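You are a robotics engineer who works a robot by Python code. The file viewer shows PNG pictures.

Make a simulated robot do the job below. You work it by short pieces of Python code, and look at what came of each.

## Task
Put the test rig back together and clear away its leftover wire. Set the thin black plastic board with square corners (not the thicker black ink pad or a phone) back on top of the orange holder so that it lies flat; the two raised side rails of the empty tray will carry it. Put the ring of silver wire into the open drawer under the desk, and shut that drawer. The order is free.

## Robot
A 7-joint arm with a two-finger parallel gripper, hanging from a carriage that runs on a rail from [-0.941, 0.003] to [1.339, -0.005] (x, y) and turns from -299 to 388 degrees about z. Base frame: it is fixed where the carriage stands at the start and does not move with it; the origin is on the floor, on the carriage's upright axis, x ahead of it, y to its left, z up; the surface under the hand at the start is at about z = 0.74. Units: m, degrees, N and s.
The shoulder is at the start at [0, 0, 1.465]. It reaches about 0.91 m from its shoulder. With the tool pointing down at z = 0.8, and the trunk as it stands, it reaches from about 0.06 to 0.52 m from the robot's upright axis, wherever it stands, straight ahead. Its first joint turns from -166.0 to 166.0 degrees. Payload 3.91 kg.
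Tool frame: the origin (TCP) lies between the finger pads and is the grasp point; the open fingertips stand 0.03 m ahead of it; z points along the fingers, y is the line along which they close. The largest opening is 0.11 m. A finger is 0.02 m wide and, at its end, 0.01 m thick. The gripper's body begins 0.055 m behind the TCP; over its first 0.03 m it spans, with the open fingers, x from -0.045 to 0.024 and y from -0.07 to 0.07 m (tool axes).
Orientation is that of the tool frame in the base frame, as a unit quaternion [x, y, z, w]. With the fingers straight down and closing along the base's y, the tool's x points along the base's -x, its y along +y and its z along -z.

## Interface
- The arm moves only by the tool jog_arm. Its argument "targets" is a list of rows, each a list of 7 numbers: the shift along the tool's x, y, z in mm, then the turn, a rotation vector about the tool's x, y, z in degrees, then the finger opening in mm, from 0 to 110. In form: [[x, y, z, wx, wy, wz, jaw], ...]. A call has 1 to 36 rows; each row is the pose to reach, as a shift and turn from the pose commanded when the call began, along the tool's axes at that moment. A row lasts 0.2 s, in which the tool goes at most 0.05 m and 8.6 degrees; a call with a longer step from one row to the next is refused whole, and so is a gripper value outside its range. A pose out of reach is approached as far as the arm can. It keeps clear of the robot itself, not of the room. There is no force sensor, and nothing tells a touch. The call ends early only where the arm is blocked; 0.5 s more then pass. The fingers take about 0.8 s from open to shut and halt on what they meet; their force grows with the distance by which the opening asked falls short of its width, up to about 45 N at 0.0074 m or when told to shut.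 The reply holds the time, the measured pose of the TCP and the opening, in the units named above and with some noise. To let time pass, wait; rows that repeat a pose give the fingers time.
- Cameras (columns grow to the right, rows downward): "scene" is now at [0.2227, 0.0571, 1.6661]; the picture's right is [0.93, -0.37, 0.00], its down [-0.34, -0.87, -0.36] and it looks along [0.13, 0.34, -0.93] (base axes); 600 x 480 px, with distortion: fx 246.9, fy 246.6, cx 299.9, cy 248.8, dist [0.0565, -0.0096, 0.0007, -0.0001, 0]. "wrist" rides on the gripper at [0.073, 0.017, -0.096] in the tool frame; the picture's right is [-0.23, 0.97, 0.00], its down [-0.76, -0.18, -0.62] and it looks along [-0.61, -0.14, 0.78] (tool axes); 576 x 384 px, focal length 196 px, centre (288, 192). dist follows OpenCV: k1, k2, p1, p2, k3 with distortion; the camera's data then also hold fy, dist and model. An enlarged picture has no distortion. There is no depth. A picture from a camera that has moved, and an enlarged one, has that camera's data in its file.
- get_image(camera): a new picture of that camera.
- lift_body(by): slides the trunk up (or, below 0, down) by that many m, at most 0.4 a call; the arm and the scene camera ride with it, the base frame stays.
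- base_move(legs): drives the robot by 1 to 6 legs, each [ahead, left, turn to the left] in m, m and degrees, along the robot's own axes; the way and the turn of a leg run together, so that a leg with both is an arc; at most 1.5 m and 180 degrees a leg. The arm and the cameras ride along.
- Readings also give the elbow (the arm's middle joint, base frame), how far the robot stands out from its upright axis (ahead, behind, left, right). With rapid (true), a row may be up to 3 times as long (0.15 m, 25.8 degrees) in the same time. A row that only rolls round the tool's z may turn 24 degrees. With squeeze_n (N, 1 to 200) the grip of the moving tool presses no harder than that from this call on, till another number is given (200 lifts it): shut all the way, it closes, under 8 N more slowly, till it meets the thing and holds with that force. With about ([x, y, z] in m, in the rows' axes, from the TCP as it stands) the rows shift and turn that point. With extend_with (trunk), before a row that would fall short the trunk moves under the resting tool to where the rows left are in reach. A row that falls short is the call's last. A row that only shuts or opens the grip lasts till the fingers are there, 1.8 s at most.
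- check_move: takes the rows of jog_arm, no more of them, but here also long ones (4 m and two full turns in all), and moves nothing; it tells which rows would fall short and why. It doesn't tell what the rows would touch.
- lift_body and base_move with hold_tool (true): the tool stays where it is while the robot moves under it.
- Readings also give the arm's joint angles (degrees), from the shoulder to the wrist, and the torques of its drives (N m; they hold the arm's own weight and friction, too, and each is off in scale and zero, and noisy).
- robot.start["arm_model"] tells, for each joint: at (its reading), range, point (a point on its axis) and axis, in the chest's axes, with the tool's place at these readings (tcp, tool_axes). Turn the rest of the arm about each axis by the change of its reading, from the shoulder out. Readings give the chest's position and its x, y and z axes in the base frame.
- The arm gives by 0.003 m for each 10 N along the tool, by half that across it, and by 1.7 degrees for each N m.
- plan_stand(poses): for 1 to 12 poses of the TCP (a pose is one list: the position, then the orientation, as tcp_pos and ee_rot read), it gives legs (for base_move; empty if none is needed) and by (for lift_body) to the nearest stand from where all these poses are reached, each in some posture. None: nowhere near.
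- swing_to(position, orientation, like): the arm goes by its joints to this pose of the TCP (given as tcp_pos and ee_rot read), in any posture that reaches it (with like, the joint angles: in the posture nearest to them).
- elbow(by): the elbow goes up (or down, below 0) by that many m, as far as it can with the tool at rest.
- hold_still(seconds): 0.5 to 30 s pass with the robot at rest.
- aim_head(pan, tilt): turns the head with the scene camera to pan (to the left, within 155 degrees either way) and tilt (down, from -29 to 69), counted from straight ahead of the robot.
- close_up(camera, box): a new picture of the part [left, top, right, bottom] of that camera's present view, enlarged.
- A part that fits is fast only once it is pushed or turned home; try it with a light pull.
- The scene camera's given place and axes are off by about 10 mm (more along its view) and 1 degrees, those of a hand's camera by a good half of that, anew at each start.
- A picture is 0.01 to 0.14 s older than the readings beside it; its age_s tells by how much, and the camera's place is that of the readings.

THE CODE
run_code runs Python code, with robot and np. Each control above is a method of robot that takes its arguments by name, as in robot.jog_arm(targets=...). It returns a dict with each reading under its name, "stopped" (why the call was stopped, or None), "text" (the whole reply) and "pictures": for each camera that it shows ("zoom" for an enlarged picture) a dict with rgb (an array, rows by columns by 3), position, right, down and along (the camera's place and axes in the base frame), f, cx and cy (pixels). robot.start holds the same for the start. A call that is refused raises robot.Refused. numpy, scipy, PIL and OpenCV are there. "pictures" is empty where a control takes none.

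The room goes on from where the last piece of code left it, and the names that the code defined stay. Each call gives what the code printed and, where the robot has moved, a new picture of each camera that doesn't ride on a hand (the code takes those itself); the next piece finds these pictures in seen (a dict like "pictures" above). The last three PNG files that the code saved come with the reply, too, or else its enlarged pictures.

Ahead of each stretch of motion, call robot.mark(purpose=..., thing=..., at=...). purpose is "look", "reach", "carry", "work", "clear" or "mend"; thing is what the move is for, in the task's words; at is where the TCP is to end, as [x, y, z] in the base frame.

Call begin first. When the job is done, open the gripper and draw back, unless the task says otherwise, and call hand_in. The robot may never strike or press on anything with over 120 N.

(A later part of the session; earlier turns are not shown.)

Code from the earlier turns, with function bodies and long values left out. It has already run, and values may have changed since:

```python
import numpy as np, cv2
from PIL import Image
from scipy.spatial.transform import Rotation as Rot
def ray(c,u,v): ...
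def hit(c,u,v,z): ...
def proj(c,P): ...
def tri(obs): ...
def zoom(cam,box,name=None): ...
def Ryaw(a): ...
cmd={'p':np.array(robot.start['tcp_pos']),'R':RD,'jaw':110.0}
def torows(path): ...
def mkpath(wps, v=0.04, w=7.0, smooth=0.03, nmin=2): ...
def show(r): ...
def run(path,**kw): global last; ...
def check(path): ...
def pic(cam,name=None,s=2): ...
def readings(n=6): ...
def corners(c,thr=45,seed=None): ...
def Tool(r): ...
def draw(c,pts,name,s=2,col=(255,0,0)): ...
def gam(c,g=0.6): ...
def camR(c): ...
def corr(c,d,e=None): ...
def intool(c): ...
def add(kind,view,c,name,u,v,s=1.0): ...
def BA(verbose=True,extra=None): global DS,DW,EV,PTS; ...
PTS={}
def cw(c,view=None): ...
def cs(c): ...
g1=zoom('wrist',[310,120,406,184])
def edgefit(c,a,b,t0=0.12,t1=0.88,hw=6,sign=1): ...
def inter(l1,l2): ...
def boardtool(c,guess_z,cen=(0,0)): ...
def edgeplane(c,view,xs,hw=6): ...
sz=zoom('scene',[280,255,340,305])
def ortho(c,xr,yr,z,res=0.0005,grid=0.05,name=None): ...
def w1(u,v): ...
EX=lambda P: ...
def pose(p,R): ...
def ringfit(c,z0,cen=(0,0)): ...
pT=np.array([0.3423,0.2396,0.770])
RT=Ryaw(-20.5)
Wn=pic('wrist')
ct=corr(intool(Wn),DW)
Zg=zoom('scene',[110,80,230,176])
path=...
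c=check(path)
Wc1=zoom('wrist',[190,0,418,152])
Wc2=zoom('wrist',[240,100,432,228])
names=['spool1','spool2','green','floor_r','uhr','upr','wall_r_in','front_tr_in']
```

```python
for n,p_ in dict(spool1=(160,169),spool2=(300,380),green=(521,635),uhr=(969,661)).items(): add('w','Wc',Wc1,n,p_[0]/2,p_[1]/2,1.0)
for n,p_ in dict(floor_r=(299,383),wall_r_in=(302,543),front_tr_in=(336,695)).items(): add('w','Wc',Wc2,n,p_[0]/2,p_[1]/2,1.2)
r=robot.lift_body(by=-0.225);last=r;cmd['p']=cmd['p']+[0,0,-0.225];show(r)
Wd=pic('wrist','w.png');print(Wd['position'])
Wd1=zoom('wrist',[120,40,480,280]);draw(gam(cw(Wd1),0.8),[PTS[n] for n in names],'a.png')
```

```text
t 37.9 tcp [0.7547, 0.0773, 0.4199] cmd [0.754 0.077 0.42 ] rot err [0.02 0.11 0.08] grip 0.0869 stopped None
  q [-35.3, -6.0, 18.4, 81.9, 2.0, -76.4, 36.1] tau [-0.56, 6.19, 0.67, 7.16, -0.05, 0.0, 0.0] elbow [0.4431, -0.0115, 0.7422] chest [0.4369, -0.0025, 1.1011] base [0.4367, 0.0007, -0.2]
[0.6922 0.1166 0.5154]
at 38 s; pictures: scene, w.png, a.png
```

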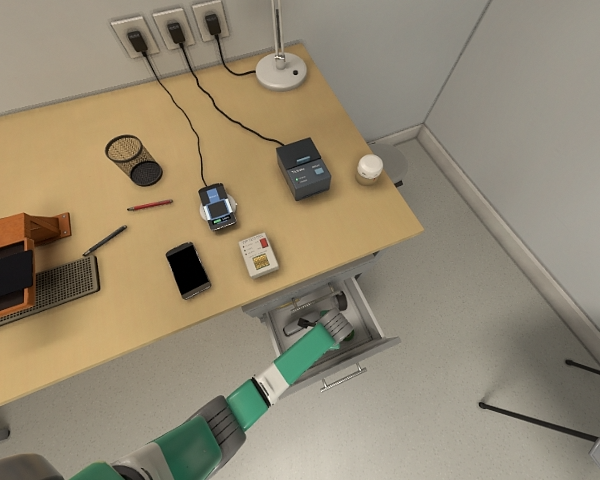

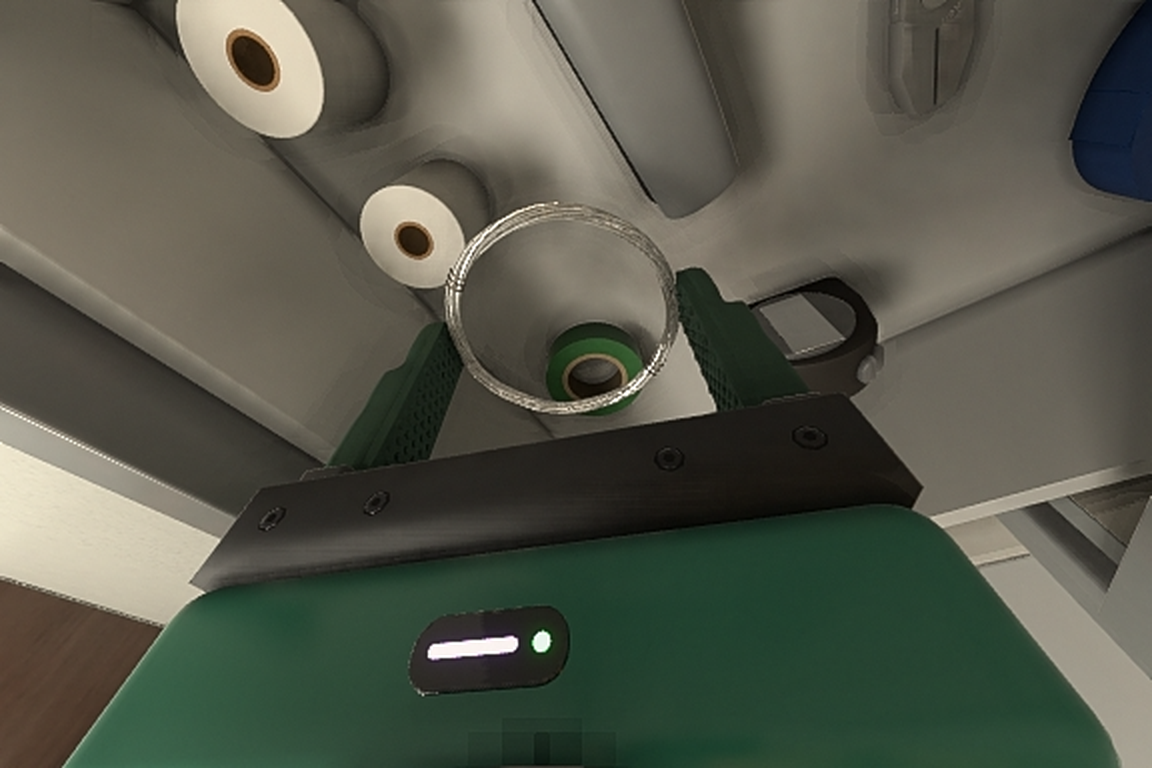

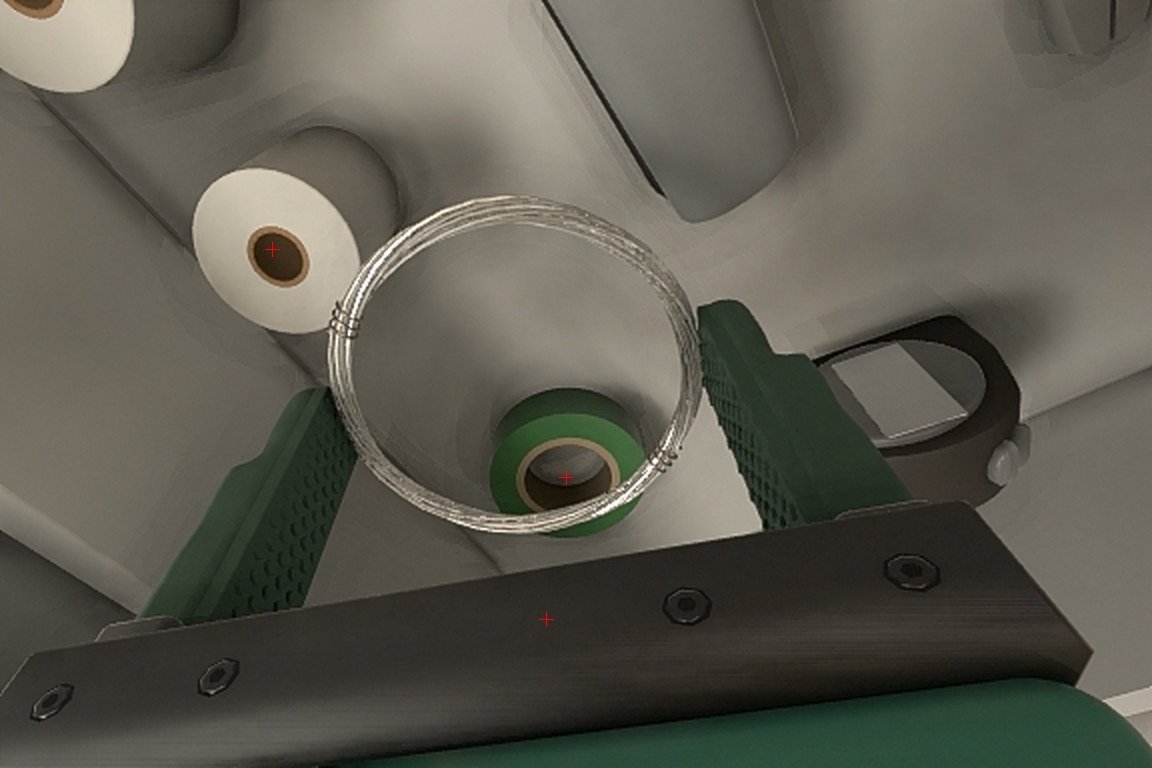

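```python
add('w','Wd',Wd1,'spool2',279/2,257/2,1.0);add('w','Wd',Wd1,'green',568/2,479/2,1.0);add('w','Wd',Wd,'spool1',253/2,60/2,0.6)
s=BA(verbose=False,extra=EX)
for n in ['spool1','spool2','green','floor_r','uhl','uhr','hl','hr','front_tl_out','front_tr_out','uroot','ufront_tl']: print(n,PTS[n])
print(EV['Wd'])
cd=cw(Wd1,'Wd')
# tool pose implied by this view
def toolfrom(c):
    ct=corr(intool(c),DW);Rt=camR(c)*camR(ct).inv();return c['position']-Rt.apply(ct['position']),Rt
pt,Rt=toolfrom(cd);print('tool',pt,(Rt*cmd['R'].inv()).as_rotvec(degrees=True))
def circ(P,r,z): return [np.array([P[0]+r*np.cos(a),P[1]+r*np.sin(a),z]) for a in np.linspace(0,2*np.pi,24,endpoint=False)]
zf=PTS['spool2'][2]-0.057;print('floor',zf)
draw(gam(cd,0.8),circ(PTS['spool2'],0.02,PTS['spool2'][2])+circ(PTS['spool2'],0.02,zf)+circ(PTS['green'],0.031,PTS['green'][2])+circ(PTS['green'],0.031,zf),'a.png')
ortho(gam(cd,0.8),(0.66,0.88),(0.0,0.2),zf+0.003,0.00025,0.02,'b.png')
ortho(gam(cw(Wc1,'Wc'),0.8),(0.66,0.88),(0.0,0.2),zf+0.003,0.00025,0.02,'c.png')
```

```text
spool1 [0.6363 0.0404 0.3691]
spool2 [0.7016 0.0404 0.3691]
green [0.8265 0.05   0.3297]
floor_r [ 0.9109 -0.012   0.3126]
uhl [0.6641 0.17   0.5168]
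uhr [0.8318 0.1695 0.5168]
hl [ 0.6637 -0.0801  0.3721]
hr [ 0.8301 -0.0805  0.3721]
front_tl_out [ 0.5396 -0.0413  0.4551]
front_tr_out [ 0.9542 -0.0415  0.455 ]
uroot [0.6834 0.2062 0.5164]
ufront_tl [0.5393 0.2135 0.5948]
[-0.0002 -0.0002  0.     -0.0004  0.0003 -0.0001]
tool [0.7539 0.0763 0.4193] [ 0.0745  0.2527 -0.1077]
floor 0.31212483768745003
at 38 s; pictures: a.png, b.png, c.png
```

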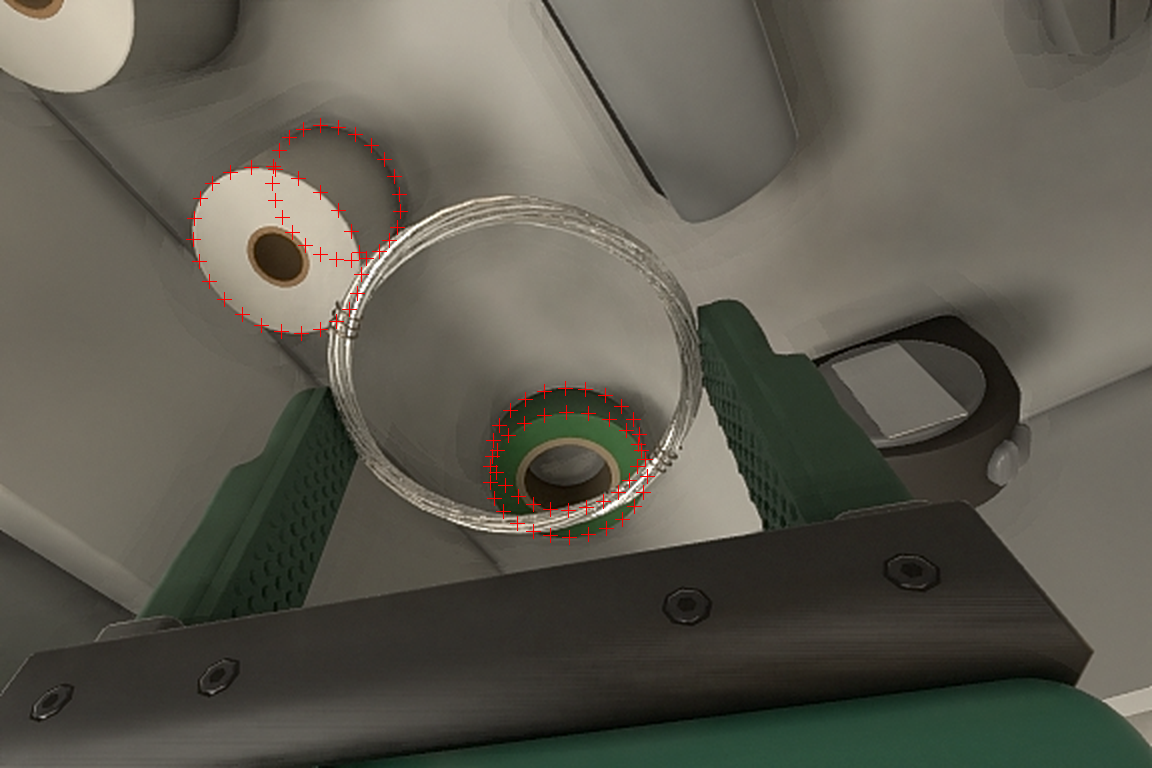

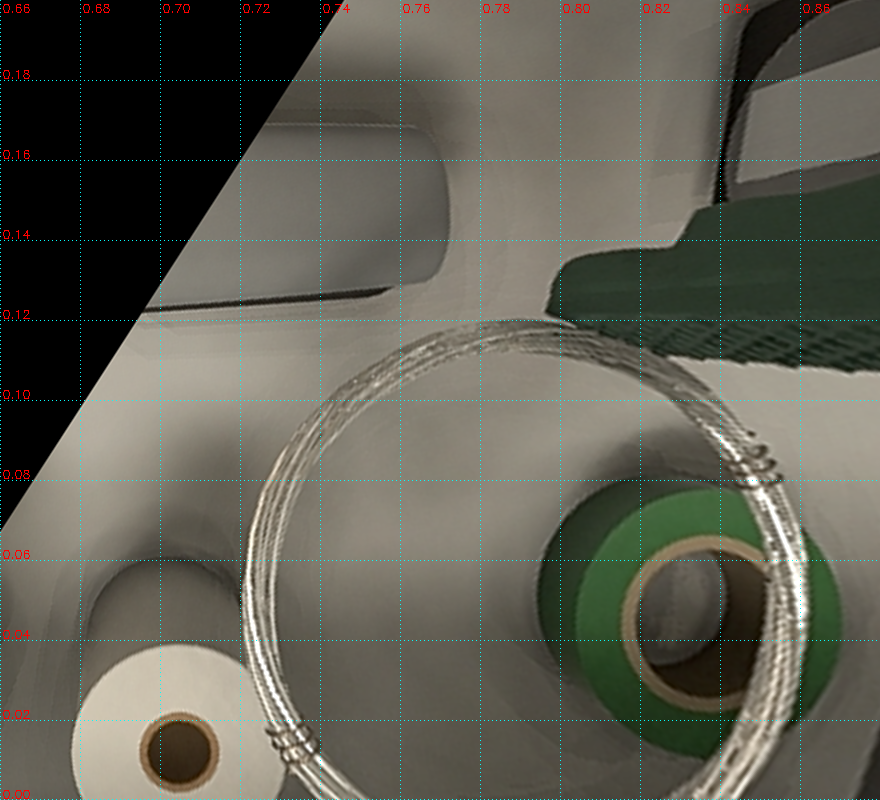

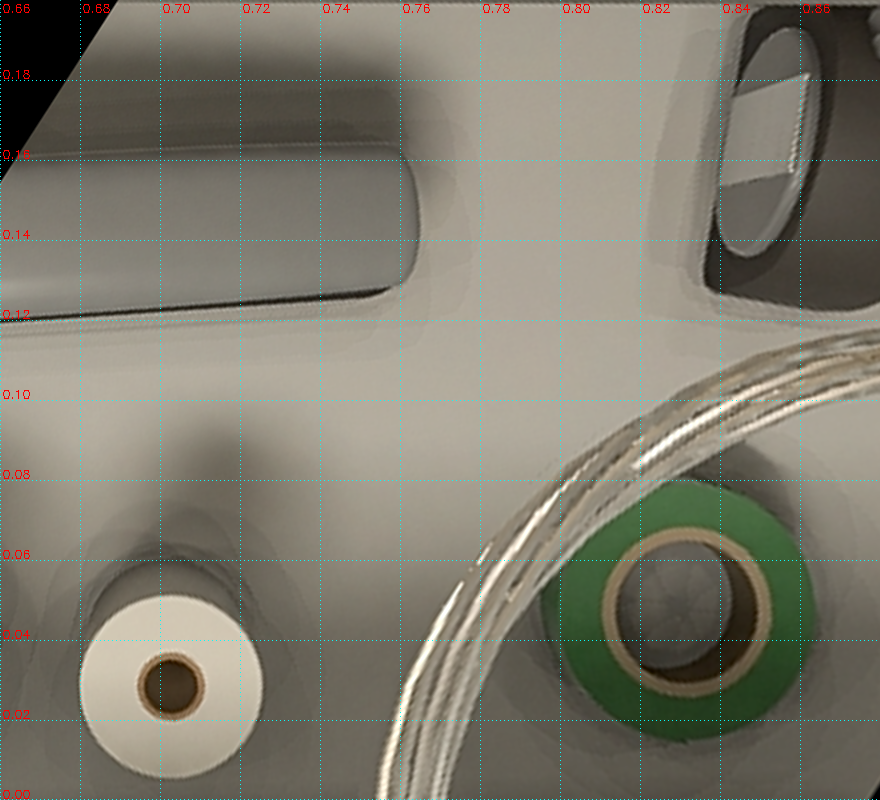

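```python
path=mkpath([(cmd['p']+[0.0012,0.0032,-0.018],cmd['R'],0),(cmd['p']+[0.0008,0.0033,-0.052],cmd['R'],0)],v=0.014,smooth=0.005)
c=check(path)
r=run(path)
We=pic('wrist');We1=zoom('wrist',[100,60,460,300])
ce=cw(We1);pt,Rt=toolfrom(ce);print('tool',pt)
draw(gam(ce,0.8),circ(PTS['spool2'],0.02,PTS['spool2'][2])+circ(PTS['spool2'],0.02,zf)+circ(PTS['green'],0.031,PTS['green'][2]),'a.png')
ortho(gam(ce,0.8),(0.66,0.88),(0.0,0.2),pt[2]-0.027,0.00025,0.02,'b.png')
```

```text
every row is in reach
t 39.6 tcp [0.7551, 0.0807, 0.3672] cmd [0.7548 0.0803 0.368 ] rot err [0.02 0.11 0.08] grip 0.0869 stopped None
  q [-34.3, -1.4, 18.8, 67.7, 0.6, -66.6, 35.0] tau [-0.4, 7.66, 0.43, 6.17, 0.09, 0.0, 0.13] elbow [0.4692, 0.0052, 0.7446] chest [0.4369, -0.0026, 1.1011] base [0.4367, 0.0007, -0.2]
tool [0.7554 0.0803 0.3679]
at 40 s; pictures: scene, a.png, b.png
```

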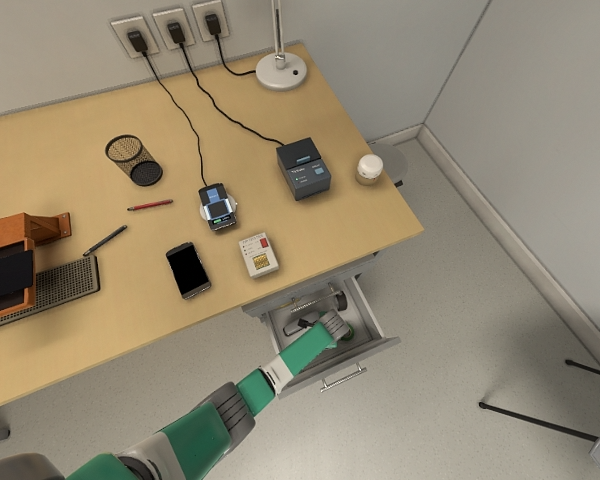

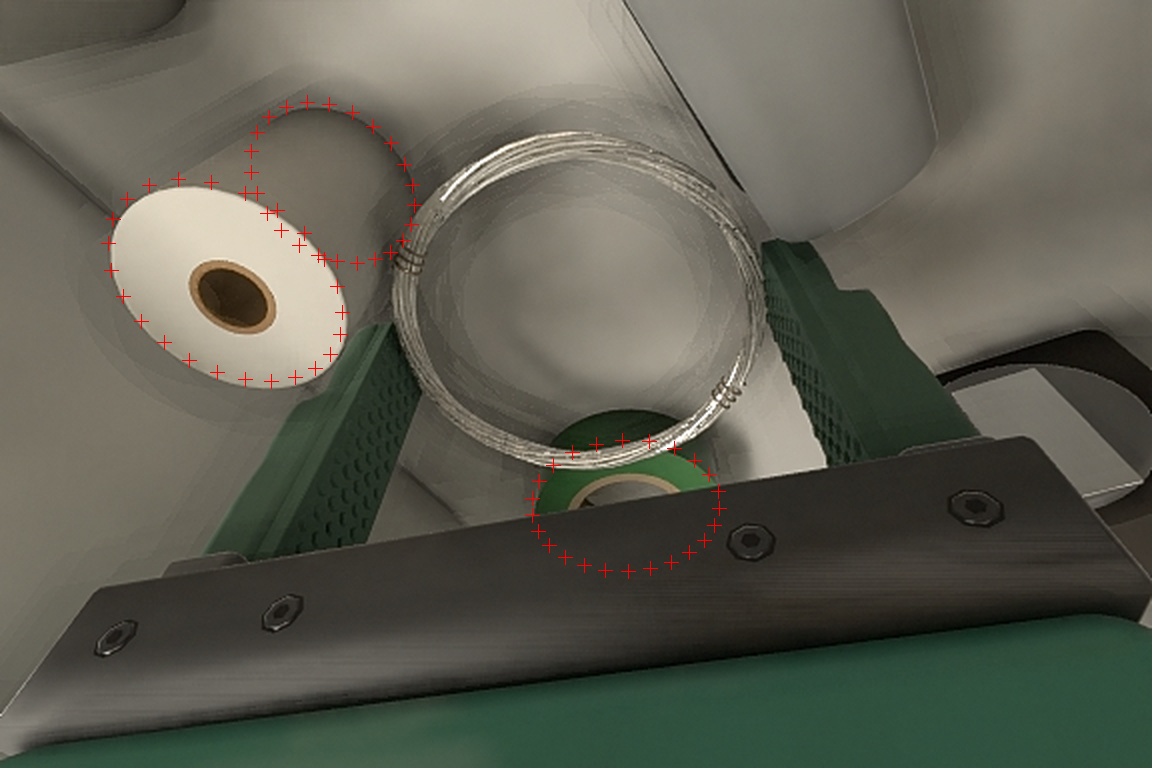

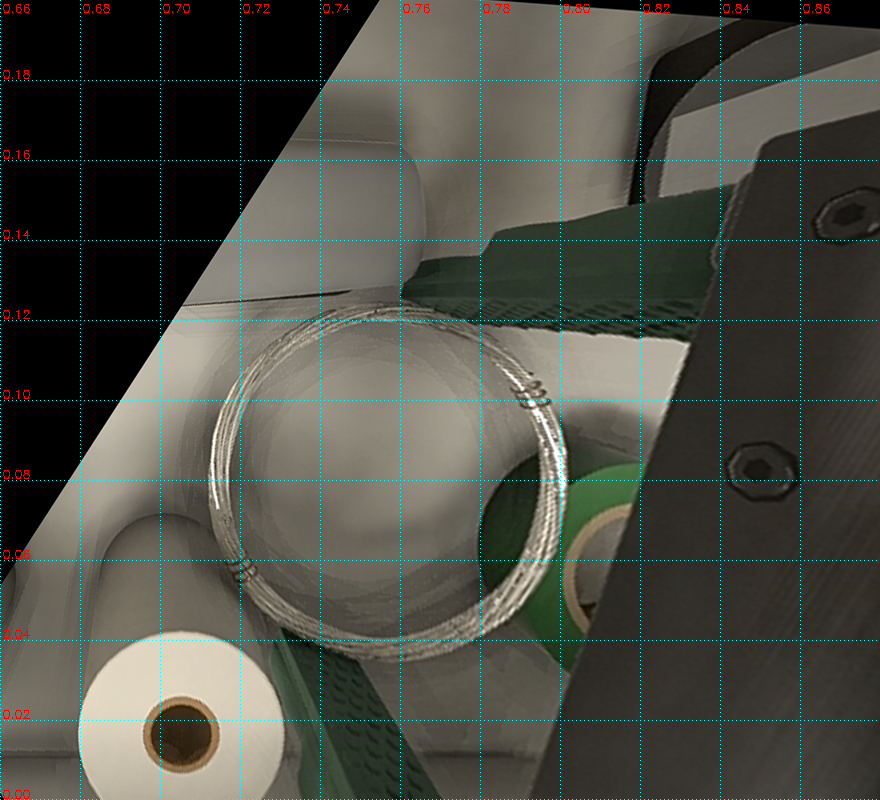

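```python
path=mkpath([(cmd['p']+[-0.0006,0.0,-0.0245],cmd['R'],0)],v=0.009)
c=check(path)
r=run(path)
Wf1=zoom('wrist',[100,60,460,300])
cf=cw(Wf1);pt,Rt=toolfrom(cf);print('tool',pt)
draw(gam(cf,0.8),circ(PTS['spool2'],0.02,PTS['spool2'][2])+circ(PTS['spool2'],0.02,zf)+circ(PTS['green'],0.031,PTS['green'][2]),'a.png')
Wb2=zoom('wrist',[170,60,410,220]);Image.fromarray(gam(Wb2,0.8)['rgb']).resize((1152,768),Image.LANCZOS).save('b.png')
```

```text
every row is in reach
t 41.1 tcp [0.7563, 0.0817, 0.3429] cmd [0.7542 0.0803 0.3435] rot err [0.02 0.11 0.08] grip 0.0869 stopped None
  q [-33.4, 1.5, 19.3, 59.9, -0.4, -61.5, 33.9] tau [-0.07, 8.16, 0.32, 6.21, 0.09, 0.03, 0.16] elbow [0.4835, 0.0111, 0.7455] chest [0.4369, -0.0026, 1.1011] base [0.4367, 0.0007, -0.2]
tool [0.7543 0.0803 0.3434]
at 41 s; pictures: scene, a.png, b.png
```

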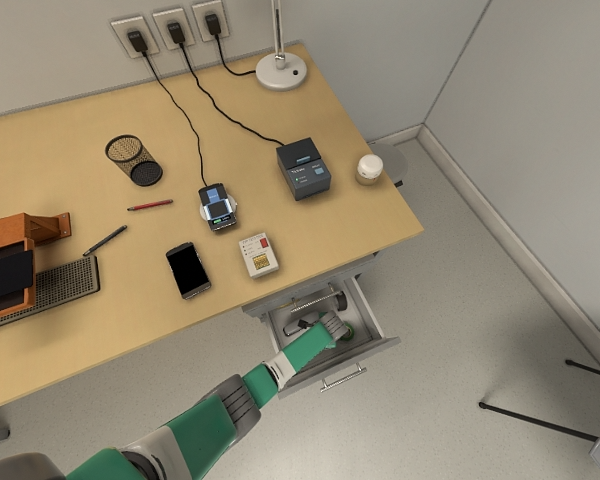

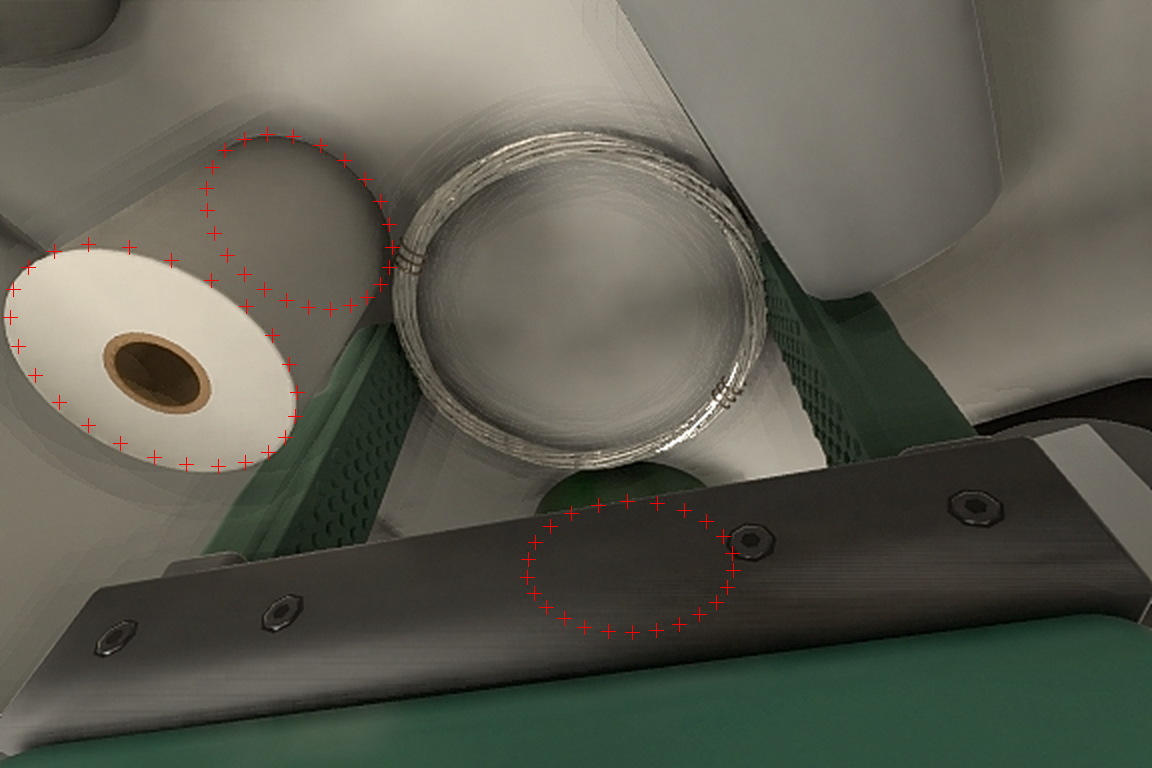

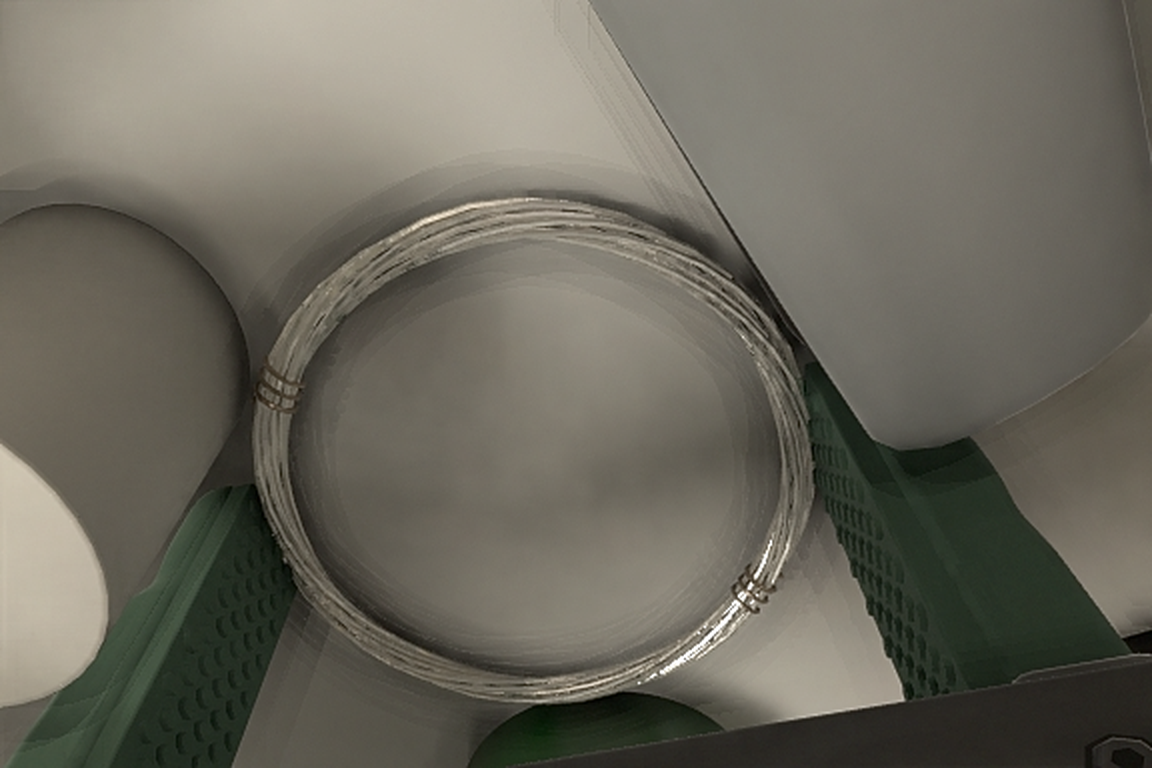

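```python
def Rtilt(t,yaw=0): return Rot.from_euler('x',t,degrees=True)*Ryaw(yaw)
print(Rtilt(35).apply([0,0,1]))
robot.mark(purpose='clear',thing='ring of silver wire',at=[0.754,0.08,0.42])
r=run([(cmd['p'],cmd['R'],95)])
p0=cmd['p'].copy()
path=mkpath([(p0+[0.0005,0,0.075],cmd['R'],95),([0.752,0.066,0.505],Rtilt(3,-14),70),([0.748,-0.10,0.52],Rtilt(22,-4),20),([0.747,-0.14,0.44],Rtilt(33),0),([0.747,-0.128,0.375],Rtilt(35),0)],v=0.034,smooth=0.025)
for p_,R_,j in path: print(p_,'tip',p_+R_.apply([0,0,0.03]),round(j))
c=check(path+[(np.array([0.747,y,0.375]),Rtilt(35),0) for y in(-0.05,0.05,0.155)])
Wb2=zoom('wrist',[170,60,410,220]);Image.fromarray(gam(Wb2,0.8)['rgb']).resize((1152,768),Image.LANCZOS).save('b.png')
```

```text
[ 0.      0.5736 -0.8192]
t 41.6 tcp [0.7564, 0.0817, 0.3429] cmd [0.7542 0.0803 0.3435] rot err [0.02 0.11 0.08] grip 0.0947 stopped None
  q [-33.4, 1.5, 19.3, 59.9, -0.4, -61.5, 33.9] tau [-0.39, 7.73, 0.17, 6.65, 0.03, -0.08, 0.02] elbow [0.4835, 0.0111, 0.7455] chest [0.4369, -0.0026, 1.1011] base [0.4367, 0.0007, -0.2]
[0.7543 0.0803 0.3513] tip [0.7543 0.0803 0.3213] 95
[0.7544 0.0803 0.3746] tip [0.7544 0.0803 0.3446] 95
[0.7545 0.0799 0.4071] tip [0.7545 0.0799 0.3771] 95
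[0.754  0.0768 0.4393] tip [0.754  0.0772 0.4093] 89
[0.753  0.0716 0.4714] tip [0.7531 0.0725 0.4414] 80
[0.7521 0.061  0.4979] tip [0.7521 0.0626 0.4679] 70
[0.7513 0.0352 0.5078] tip [0.7514 0.0386 0.478 ] 61
[0.7505 0.0028 0.5107] tip [0.7507 0.0081 0.4812] 51
[ 0.7497 -0.0296  0.5136] tip [ 0.7499 -0.0224  0.4845] 41
[ 0.7489 -0.062   0.5166] tip [ 0.7491 -0.0529  0.488 ] 31
[ 0.7482 -0.092   0.5151] tip [ 0.7482 -0.081   0.4872] 22
[ 0.7477 -0.112   0.4959] tip [ 0.7477 -0.0992  0.4688] 14
[ 0.7473 -0.1266  0.4668] tip [ 0.7474 -0.1119  0.4407] 7
[ 0.7471 -0.1359  0.437 ] tip [ 0.7471 -0.1195  0.4119] 0
[ 0.747  -0.1336  0.4056] tip [ 0.747  -0.1168  0.3807] 0
[ 0.747  -0.1294  0.3827] tip [ 0.747  -0.1123  0.358 ] 0
[ 0.747 -0.128  0.375] tip [ 0.747  -0.1108  0.3504] 0
every row is in reach
at 42 s; pictures: scene, b.png
```

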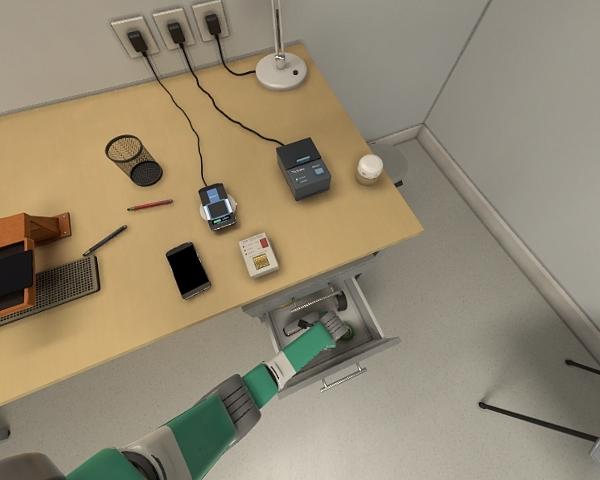

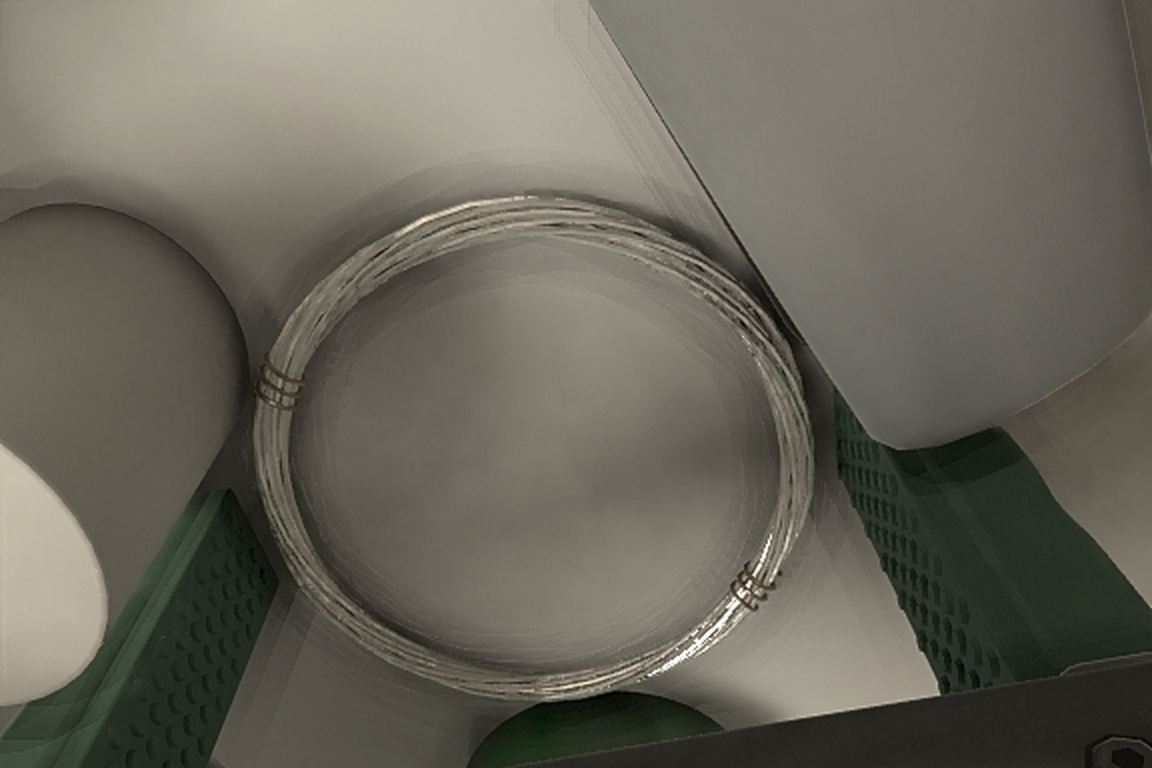

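```python
robot.mark(purpose='reach',thing='open drawer under the desk',at=[0.747,-0.128,0.375])
r=run(path)
Wg=pic('wrist');cg=cw(Wg);pt,Rt=toolfrom(cg);print('tool',pt)
draw(gam(cg,0.8),[PTS[n] for n in['hl','hr','hpl','hpr','front_tl_out','front_tr_out']],'a.png')
S6=pic('scene');u,v=proj(cs(S6),[0.745,0.04,0.39])
Zd6=zoom('scene',[int(u-85),int(v-68),int(u+85),int(v+68)]);Image.fromarray(gam(Zd6,0.8)['rgb']).resize((1200,958),Image.LANCZOS).save('b.png')
for n in['hl','hr']: print(n,Rt.inv().apply(PTS[n]-pt))
```

```text
t 45.5 tcp [0.7473, -0.1295, 0.3773] cmd [ 0.747 -0.128  0.375] rot err [ 0.64 -0.07  0.22] grip 0.0471 stopped None
  q [9.9, 20.6, 54.7, 39.8, 1.0, -83.4, -59.1] tau [-0.78, 8.35, -1.33, 3.77, -0.79, 1.7, 0.19] elbow [0.575, -0.0573, 0.7716] chest [0.438, -0.003, 1.0993] base [0.4367, 0.0007, -0.2]
tool [ 0.7474 -0.1299  0.3764]
hl [0.0836 0.0382 0.0327]
hr [-0.0828  0.0374  0.0322]
at 46 s; pictures: scene, a.png, b.png
```

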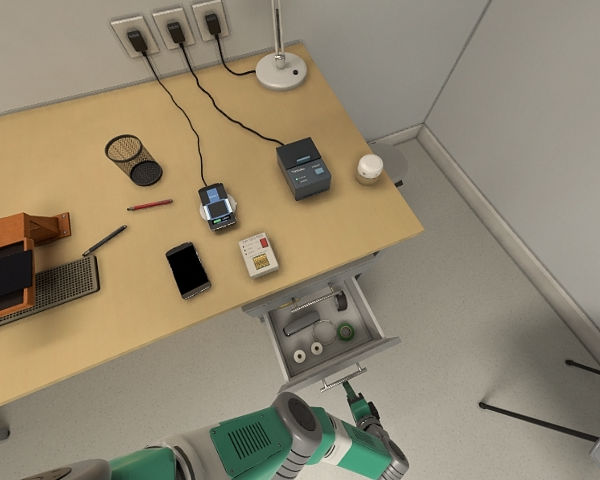

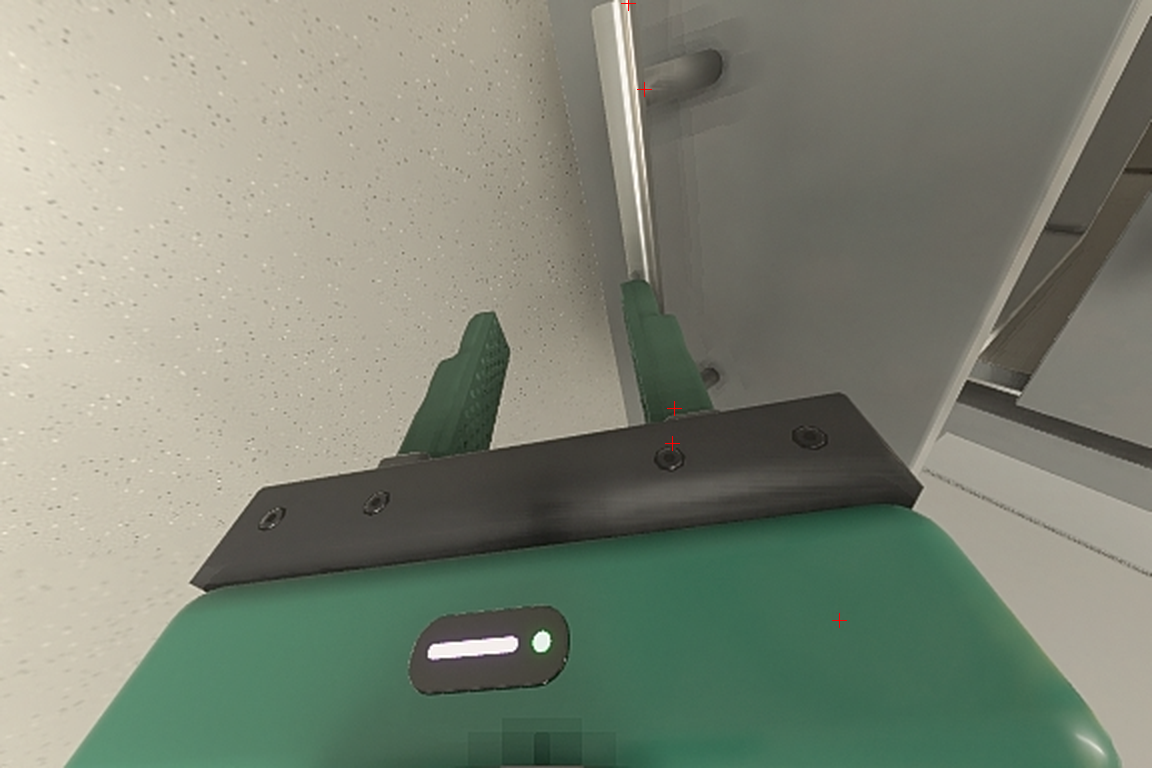

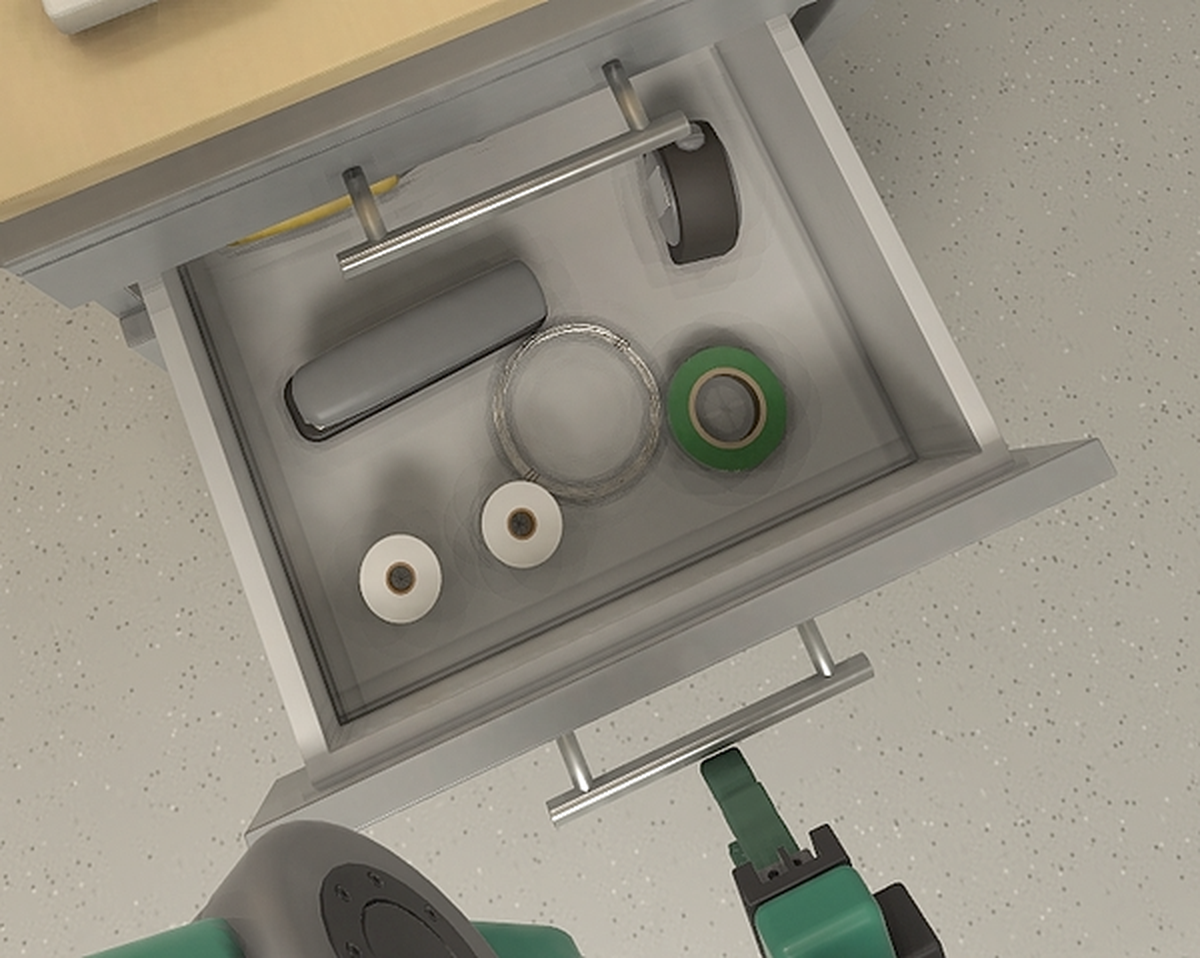

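```python
print(r['text'])
Wh=zoom('wrist',[220,110,364,206]);ch=cw(Wh);pt,Rt=toolfrom(ch);print(pt)
Image.fromarray(gam(Wh,0.8)['rgb']).resize((1152,768),Image.LANCZOS).save('a.png')
c6=corr(Zd6,DS)
for n,(u,v) in dict(hl=(551,814),hr=(869,665),front_tr_out=(1116,475),front_tr_in=(1097,437),uhl=(341,266),uhr=(688,124),spool1=(400,578),spool2=(522,524),green=(728,408)).items():
    print(n,hit(c6,u/2,v/2,PTS[n][2])-PTS[n])
Zk=zoom('scene',[330,365,380,405]);Image.fromarray(gam(Zk,0.8)['rgb']).resize((1200,958),Image.LANCZOS).save('b.png')
```

```text
time_s: 45.5
tcp_pos: [0.7473, -0.1295, 0.3773]
ee_rot: [-0.002, 0.952, 0.306, 0.0]
grip_width: 0.0471
joint angles: [9.9, 20.6, 54.7, 39.8, 1.0, -83.4, -59.1]
joint torques: [-0.78, 8.35, -1.33, 3.77, -0.79, 1.7, 0.19]
elbow: [0.575, -0.0573, 0.7716]
joints allow a turn about the tool's z of: [240.0, -120.0]
trunk travel left (down, up): [-0.022, 0.558]
robot x, y, heading: [0.4367, 0.0007, -0.2]
stands out: [0.367, 0.094, 0.11, 0.31]
chest position: [0.438, -0.003, 1.0993]
chest axes: [[1.0, -0.0069, 0.0002], [0.0069, 1.0, 0.0], [-0.0002, 0.0, 1.0]]
head pan, tilt: [68.3, 68.8]
[ 0.7464 -0.1297  0.3754]
hl [0.0006 0.0009 0.    ]
hr [0.0013 0.0008 0.    ]
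front_tr_out [0.0019 0.0008 0.    ]
front_tr_in [0.002  0.0019 0.    ]
uhl [0.0008 0.0014 0.    ]
uhr [0.0015 0.0002 0.    ]
spool1 [ 0.0013  0.0012 -0.    ]
spool2 [0.0013 0.0008 0.    ]
green [0.0018 0.001  0.    ]
at 48 s; pictures: a.png, b.png
```

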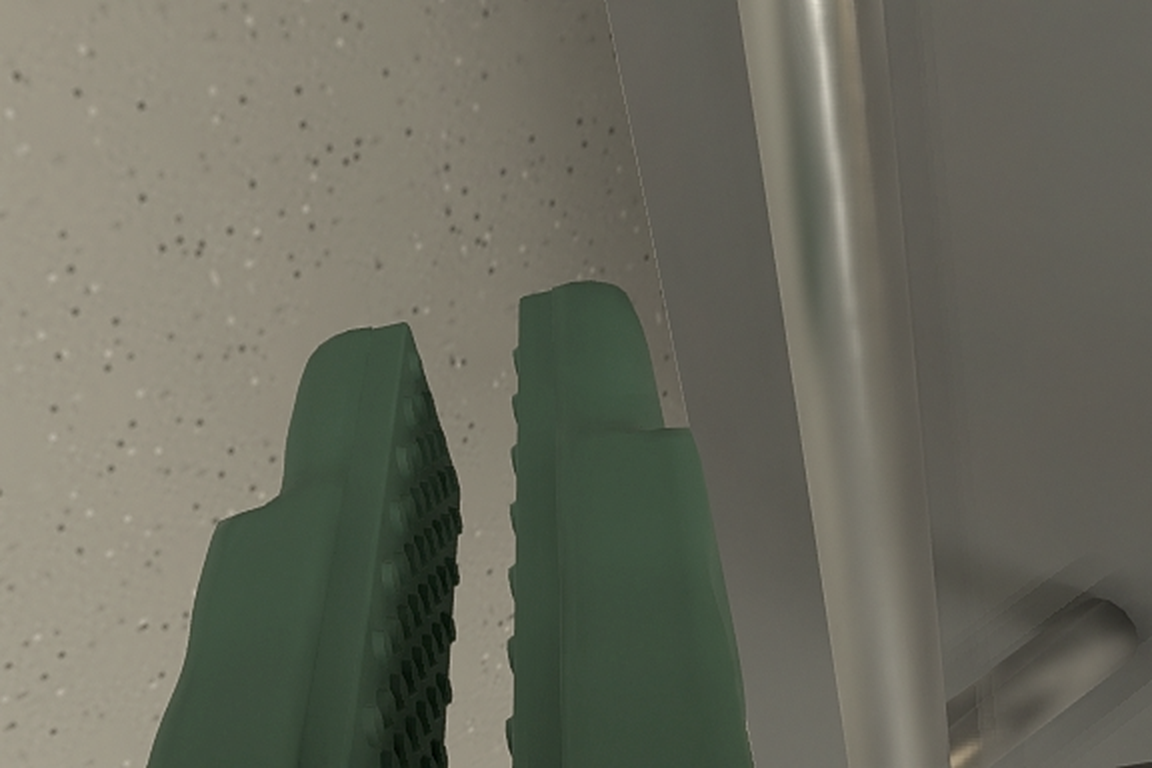

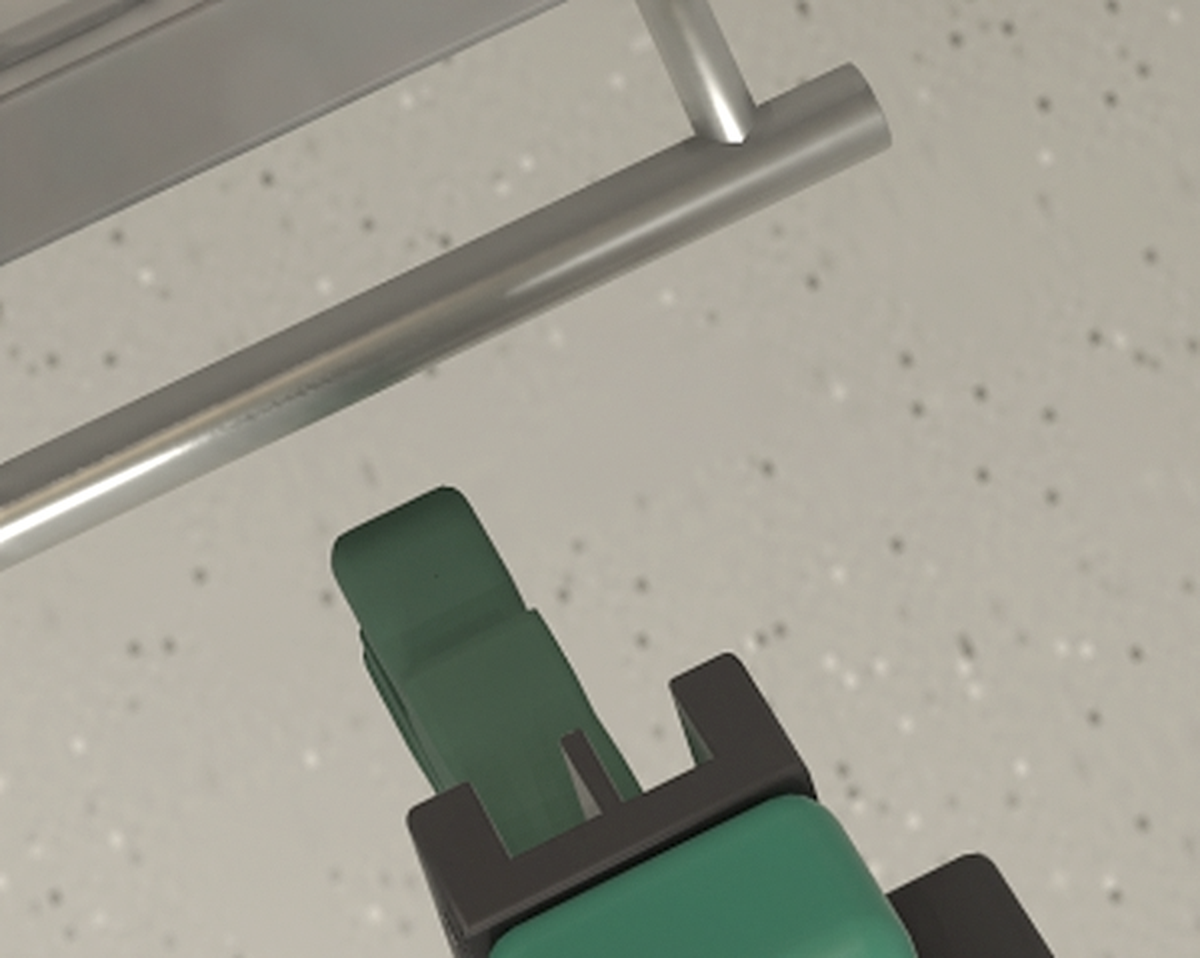

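```python
ct=corr(intool(Wh),DW)
# bar axis from its two silhouette edges
def planeof(c,a,b):
    o,d1=ray(c,*a);_,d2=ray(c,*b);n=np.cross(d1,d2);return o,n/np.linalg.norm(n)
o,n1=planeof(ct,(738/2,0),(847/2,767/2));_,n2=planeof(ct,(884/2,0),(945/2,690/2))
A=np.array([n1[1:],n2[1:]])
for sg in(1,-1):
    yz=np.linalg.solve(A,[sg*0.006+n1@o,-sg*0.006+n2@o]);print('bar in tool y,z',yz)
robot.mark(purpose='work',thing='open drawer under the desk',at=[0.747,0.147,0.373])
path=mkpath([([0.747,-0.105,0.373],Rtilt(35),0),([0.747,0.138,0.373],Rtilt(35),0)],v=0.018,smooth=0.008)
print(len(path));c=check(path)
r=run(path)
Wi=pic('wrist','w.png');ci=cw(Wi);pt,Rt=toolfrom(ci);print('tool',pt)
S7=pic('scene');u,v=proj(cs(S7),[0.745,0.19,0.46])
Zd7=zoom('scene',[int(u-85),int(v-68),int(u+85),int(v+68)]);Image.fromarray(gam(Zd7,0.8)['rgb']).resize((1200,958),Image.LANCZOS).save('b.png')
```

```text
bar in tool y,z [ 0.0081 -0.2468]
bar in tool y,z [0.0354 0.0318]
17
every row is in reach
t 52.1 tcp [0.7475, 0.1362, 0.3724] cmd [0.747 0.138 0.373] rot err [ 0.02  0.14 -0.07] grip 0.0001 stopped None
  q [-40.9, -1.3, 35.2, 61.4, 40.6, -63.5, -14.3] tau [-0.79, 5.42, 0.12, 6.24, 0.7, -0.26, 0.11] elbow [0.4693, -0.0016, 0.7433] chest [0.4379, -0.0032, 1.0992] base [0.4366, 0.0007, -0.2]
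tool [0.7466 0.1366 0.3723]
at 52 s; pictures: scene, w.png, b.png
```

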